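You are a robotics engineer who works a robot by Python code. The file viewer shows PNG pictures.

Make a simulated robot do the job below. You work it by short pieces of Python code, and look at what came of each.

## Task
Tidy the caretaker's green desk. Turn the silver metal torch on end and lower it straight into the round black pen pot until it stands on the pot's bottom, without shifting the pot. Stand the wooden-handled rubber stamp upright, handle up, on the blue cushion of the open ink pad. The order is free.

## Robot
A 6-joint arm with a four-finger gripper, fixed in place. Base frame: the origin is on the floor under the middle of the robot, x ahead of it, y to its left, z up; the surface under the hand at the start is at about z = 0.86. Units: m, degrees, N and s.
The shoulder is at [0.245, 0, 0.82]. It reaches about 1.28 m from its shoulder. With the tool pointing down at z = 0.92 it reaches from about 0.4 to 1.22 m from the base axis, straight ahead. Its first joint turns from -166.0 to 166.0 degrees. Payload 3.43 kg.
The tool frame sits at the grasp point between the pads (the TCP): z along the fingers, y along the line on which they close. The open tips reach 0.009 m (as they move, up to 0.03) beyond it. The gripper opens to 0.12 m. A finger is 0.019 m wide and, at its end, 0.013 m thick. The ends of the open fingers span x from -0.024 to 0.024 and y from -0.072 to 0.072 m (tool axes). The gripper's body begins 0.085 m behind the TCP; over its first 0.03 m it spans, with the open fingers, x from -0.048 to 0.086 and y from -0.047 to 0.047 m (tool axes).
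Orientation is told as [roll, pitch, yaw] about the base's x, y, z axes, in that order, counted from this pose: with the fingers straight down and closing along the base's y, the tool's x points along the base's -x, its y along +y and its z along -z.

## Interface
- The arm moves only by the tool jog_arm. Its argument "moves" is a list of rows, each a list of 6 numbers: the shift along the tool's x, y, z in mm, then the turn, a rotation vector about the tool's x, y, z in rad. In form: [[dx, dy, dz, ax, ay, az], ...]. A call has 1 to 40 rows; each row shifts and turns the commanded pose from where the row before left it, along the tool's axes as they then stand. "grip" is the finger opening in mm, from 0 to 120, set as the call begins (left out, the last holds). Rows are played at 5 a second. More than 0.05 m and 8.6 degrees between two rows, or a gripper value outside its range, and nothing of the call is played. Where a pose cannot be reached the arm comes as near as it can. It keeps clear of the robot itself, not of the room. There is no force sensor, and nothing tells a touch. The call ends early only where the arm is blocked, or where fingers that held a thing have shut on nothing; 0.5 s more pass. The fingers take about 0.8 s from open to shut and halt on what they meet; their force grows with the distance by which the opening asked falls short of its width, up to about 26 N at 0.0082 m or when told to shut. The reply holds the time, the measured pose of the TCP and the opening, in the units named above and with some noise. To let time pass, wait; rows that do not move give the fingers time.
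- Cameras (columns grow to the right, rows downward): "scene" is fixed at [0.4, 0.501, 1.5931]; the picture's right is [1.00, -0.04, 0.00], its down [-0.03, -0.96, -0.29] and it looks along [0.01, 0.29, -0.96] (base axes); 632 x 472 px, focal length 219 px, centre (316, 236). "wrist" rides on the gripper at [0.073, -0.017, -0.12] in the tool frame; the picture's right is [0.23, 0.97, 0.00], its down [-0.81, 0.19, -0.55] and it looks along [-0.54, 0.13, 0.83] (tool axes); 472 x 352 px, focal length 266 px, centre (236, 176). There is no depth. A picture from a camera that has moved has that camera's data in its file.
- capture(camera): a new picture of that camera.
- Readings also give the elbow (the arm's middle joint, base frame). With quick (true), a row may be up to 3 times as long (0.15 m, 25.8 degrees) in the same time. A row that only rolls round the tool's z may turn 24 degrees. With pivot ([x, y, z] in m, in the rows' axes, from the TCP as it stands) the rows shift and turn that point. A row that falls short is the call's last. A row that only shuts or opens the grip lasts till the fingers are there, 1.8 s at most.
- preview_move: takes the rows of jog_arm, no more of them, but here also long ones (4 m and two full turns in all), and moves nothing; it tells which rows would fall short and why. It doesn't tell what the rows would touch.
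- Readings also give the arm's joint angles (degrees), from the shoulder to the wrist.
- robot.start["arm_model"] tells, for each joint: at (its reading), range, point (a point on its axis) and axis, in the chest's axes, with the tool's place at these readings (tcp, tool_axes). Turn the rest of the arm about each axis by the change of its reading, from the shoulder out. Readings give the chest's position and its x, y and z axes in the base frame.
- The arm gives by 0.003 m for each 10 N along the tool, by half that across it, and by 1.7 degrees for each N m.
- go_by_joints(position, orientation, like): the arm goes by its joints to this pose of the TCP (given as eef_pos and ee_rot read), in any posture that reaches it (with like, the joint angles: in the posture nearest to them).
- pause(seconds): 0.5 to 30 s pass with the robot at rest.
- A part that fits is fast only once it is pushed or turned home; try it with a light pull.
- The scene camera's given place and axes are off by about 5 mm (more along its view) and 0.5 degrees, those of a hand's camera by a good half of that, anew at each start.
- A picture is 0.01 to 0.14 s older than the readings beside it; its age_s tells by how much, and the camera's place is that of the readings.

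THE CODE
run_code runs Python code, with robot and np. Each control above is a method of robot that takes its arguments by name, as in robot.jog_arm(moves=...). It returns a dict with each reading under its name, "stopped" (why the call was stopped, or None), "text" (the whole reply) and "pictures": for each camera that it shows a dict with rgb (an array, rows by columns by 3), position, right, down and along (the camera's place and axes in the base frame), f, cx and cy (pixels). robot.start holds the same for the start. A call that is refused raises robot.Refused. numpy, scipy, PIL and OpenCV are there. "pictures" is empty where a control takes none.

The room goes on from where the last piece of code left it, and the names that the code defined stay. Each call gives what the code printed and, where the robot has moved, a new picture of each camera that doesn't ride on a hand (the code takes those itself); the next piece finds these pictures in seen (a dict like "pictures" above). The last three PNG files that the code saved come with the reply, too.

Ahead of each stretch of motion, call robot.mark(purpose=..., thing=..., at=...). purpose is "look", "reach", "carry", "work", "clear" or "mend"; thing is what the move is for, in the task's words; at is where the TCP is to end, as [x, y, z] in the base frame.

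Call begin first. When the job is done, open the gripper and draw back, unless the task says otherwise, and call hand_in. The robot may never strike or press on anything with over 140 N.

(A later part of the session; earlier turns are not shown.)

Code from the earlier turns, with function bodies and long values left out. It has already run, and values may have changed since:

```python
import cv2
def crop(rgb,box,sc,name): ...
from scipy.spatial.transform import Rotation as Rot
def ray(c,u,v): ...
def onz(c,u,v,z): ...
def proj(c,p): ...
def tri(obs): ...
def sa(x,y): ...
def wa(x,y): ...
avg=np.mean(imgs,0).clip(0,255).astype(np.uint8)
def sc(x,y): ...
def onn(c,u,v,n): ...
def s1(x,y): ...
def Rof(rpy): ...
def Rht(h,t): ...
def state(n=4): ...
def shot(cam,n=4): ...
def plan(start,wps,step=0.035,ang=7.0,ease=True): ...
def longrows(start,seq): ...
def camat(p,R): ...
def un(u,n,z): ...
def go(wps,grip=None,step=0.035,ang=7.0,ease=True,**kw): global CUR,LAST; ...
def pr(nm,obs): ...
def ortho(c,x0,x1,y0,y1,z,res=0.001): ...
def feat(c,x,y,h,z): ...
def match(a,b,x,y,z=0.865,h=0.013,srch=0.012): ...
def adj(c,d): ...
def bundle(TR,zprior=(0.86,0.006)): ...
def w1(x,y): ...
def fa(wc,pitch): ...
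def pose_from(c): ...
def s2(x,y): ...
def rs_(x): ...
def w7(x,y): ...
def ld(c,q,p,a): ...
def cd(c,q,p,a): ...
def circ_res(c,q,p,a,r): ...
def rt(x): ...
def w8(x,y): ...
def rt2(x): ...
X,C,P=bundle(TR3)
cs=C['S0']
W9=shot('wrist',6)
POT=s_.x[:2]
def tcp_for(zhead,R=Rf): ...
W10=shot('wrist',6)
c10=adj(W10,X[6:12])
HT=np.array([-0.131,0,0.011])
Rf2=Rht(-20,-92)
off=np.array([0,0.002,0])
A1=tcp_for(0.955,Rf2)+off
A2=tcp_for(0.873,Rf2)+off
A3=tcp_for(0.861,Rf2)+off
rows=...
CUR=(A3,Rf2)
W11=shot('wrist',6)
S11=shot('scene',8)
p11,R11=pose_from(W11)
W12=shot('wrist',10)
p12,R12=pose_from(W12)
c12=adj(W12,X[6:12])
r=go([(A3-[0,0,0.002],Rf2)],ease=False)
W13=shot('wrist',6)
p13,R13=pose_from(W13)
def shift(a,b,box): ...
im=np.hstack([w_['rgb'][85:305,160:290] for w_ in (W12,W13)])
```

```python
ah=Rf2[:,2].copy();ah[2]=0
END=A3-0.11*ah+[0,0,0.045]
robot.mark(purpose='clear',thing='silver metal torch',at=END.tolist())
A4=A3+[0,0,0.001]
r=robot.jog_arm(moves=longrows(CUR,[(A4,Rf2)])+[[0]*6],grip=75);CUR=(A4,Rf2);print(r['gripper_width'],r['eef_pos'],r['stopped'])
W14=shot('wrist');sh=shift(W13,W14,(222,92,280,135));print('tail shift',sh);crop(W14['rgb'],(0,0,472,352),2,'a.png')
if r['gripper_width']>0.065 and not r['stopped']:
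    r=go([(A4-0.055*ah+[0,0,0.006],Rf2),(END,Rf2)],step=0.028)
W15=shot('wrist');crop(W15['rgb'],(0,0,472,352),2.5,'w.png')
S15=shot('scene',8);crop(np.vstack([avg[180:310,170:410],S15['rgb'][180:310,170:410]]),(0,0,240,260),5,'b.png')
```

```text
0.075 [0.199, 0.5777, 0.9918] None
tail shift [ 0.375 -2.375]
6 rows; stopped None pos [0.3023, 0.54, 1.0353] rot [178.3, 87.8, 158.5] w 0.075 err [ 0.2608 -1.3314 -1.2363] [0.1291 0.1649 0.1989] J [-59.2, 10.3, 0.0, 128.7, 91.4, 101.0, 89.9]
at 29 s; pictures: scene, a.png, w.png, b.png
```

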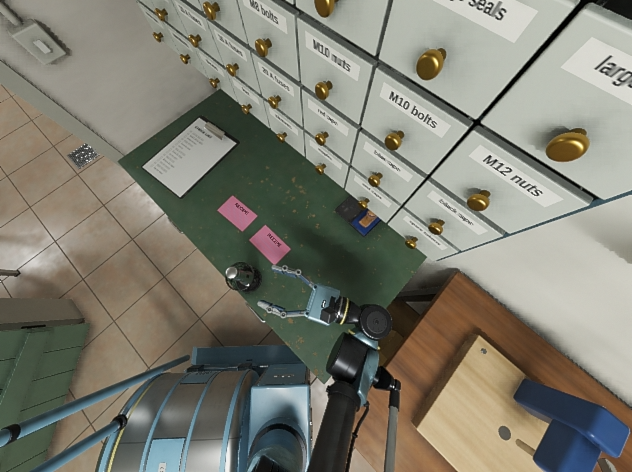

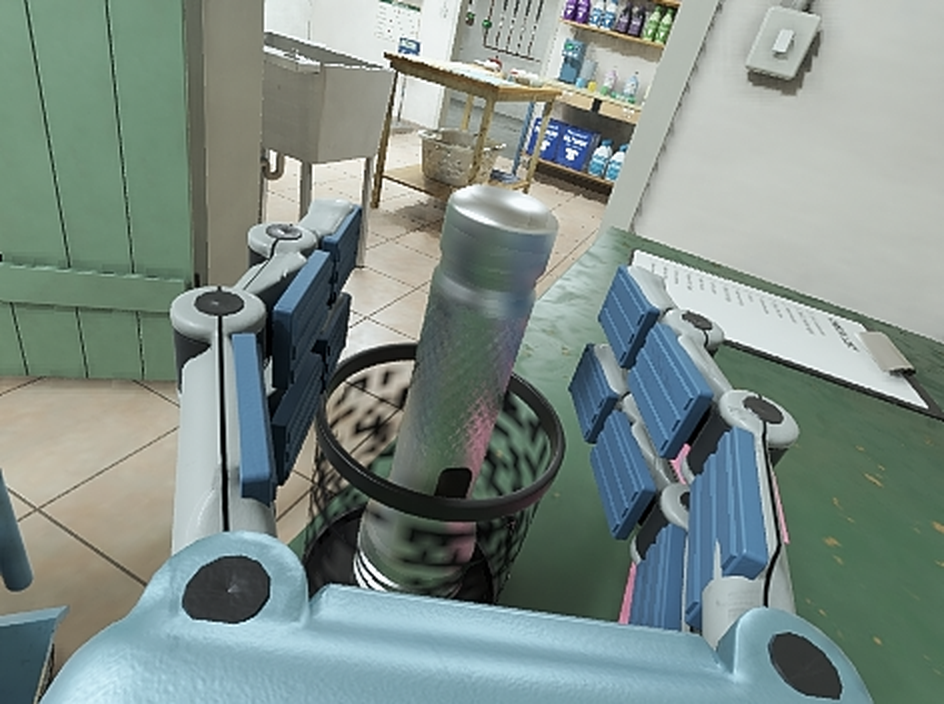

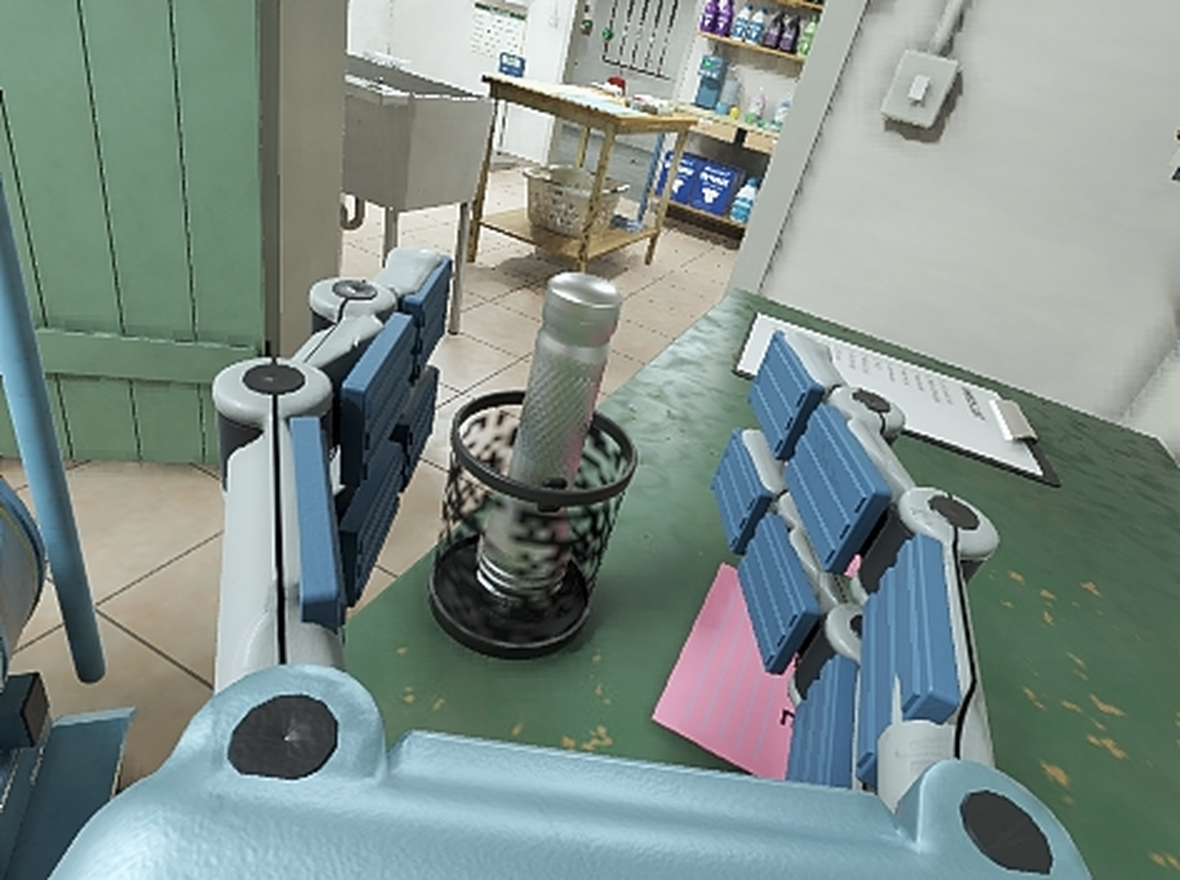

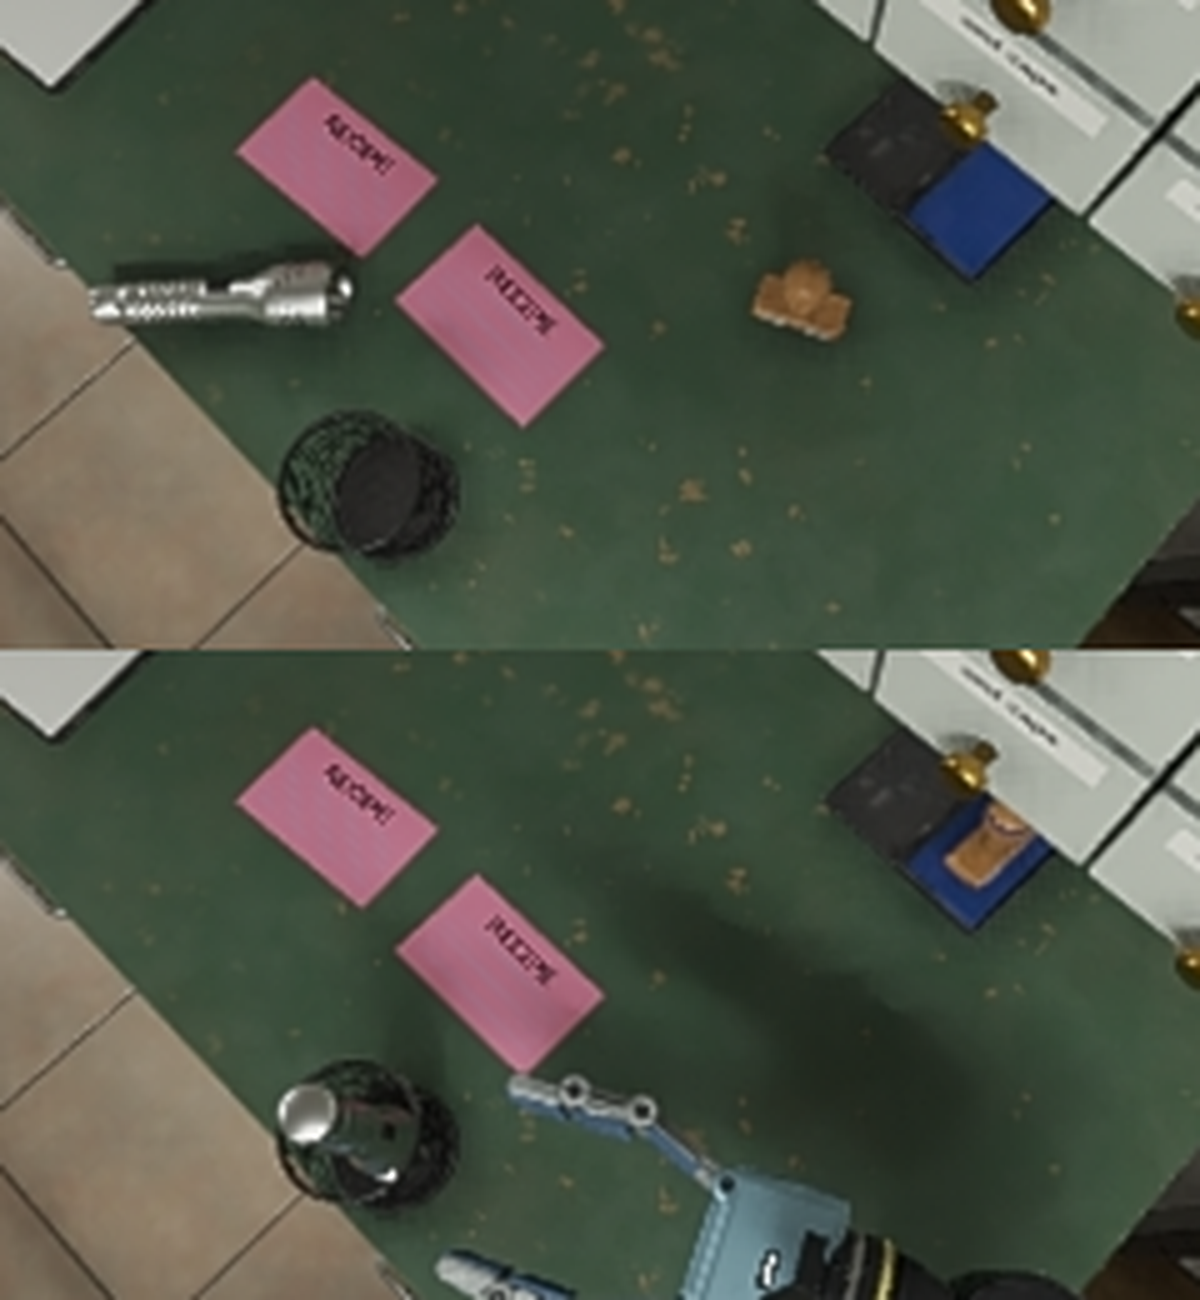

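Request:
hand_in()

```text
Handed in.
```

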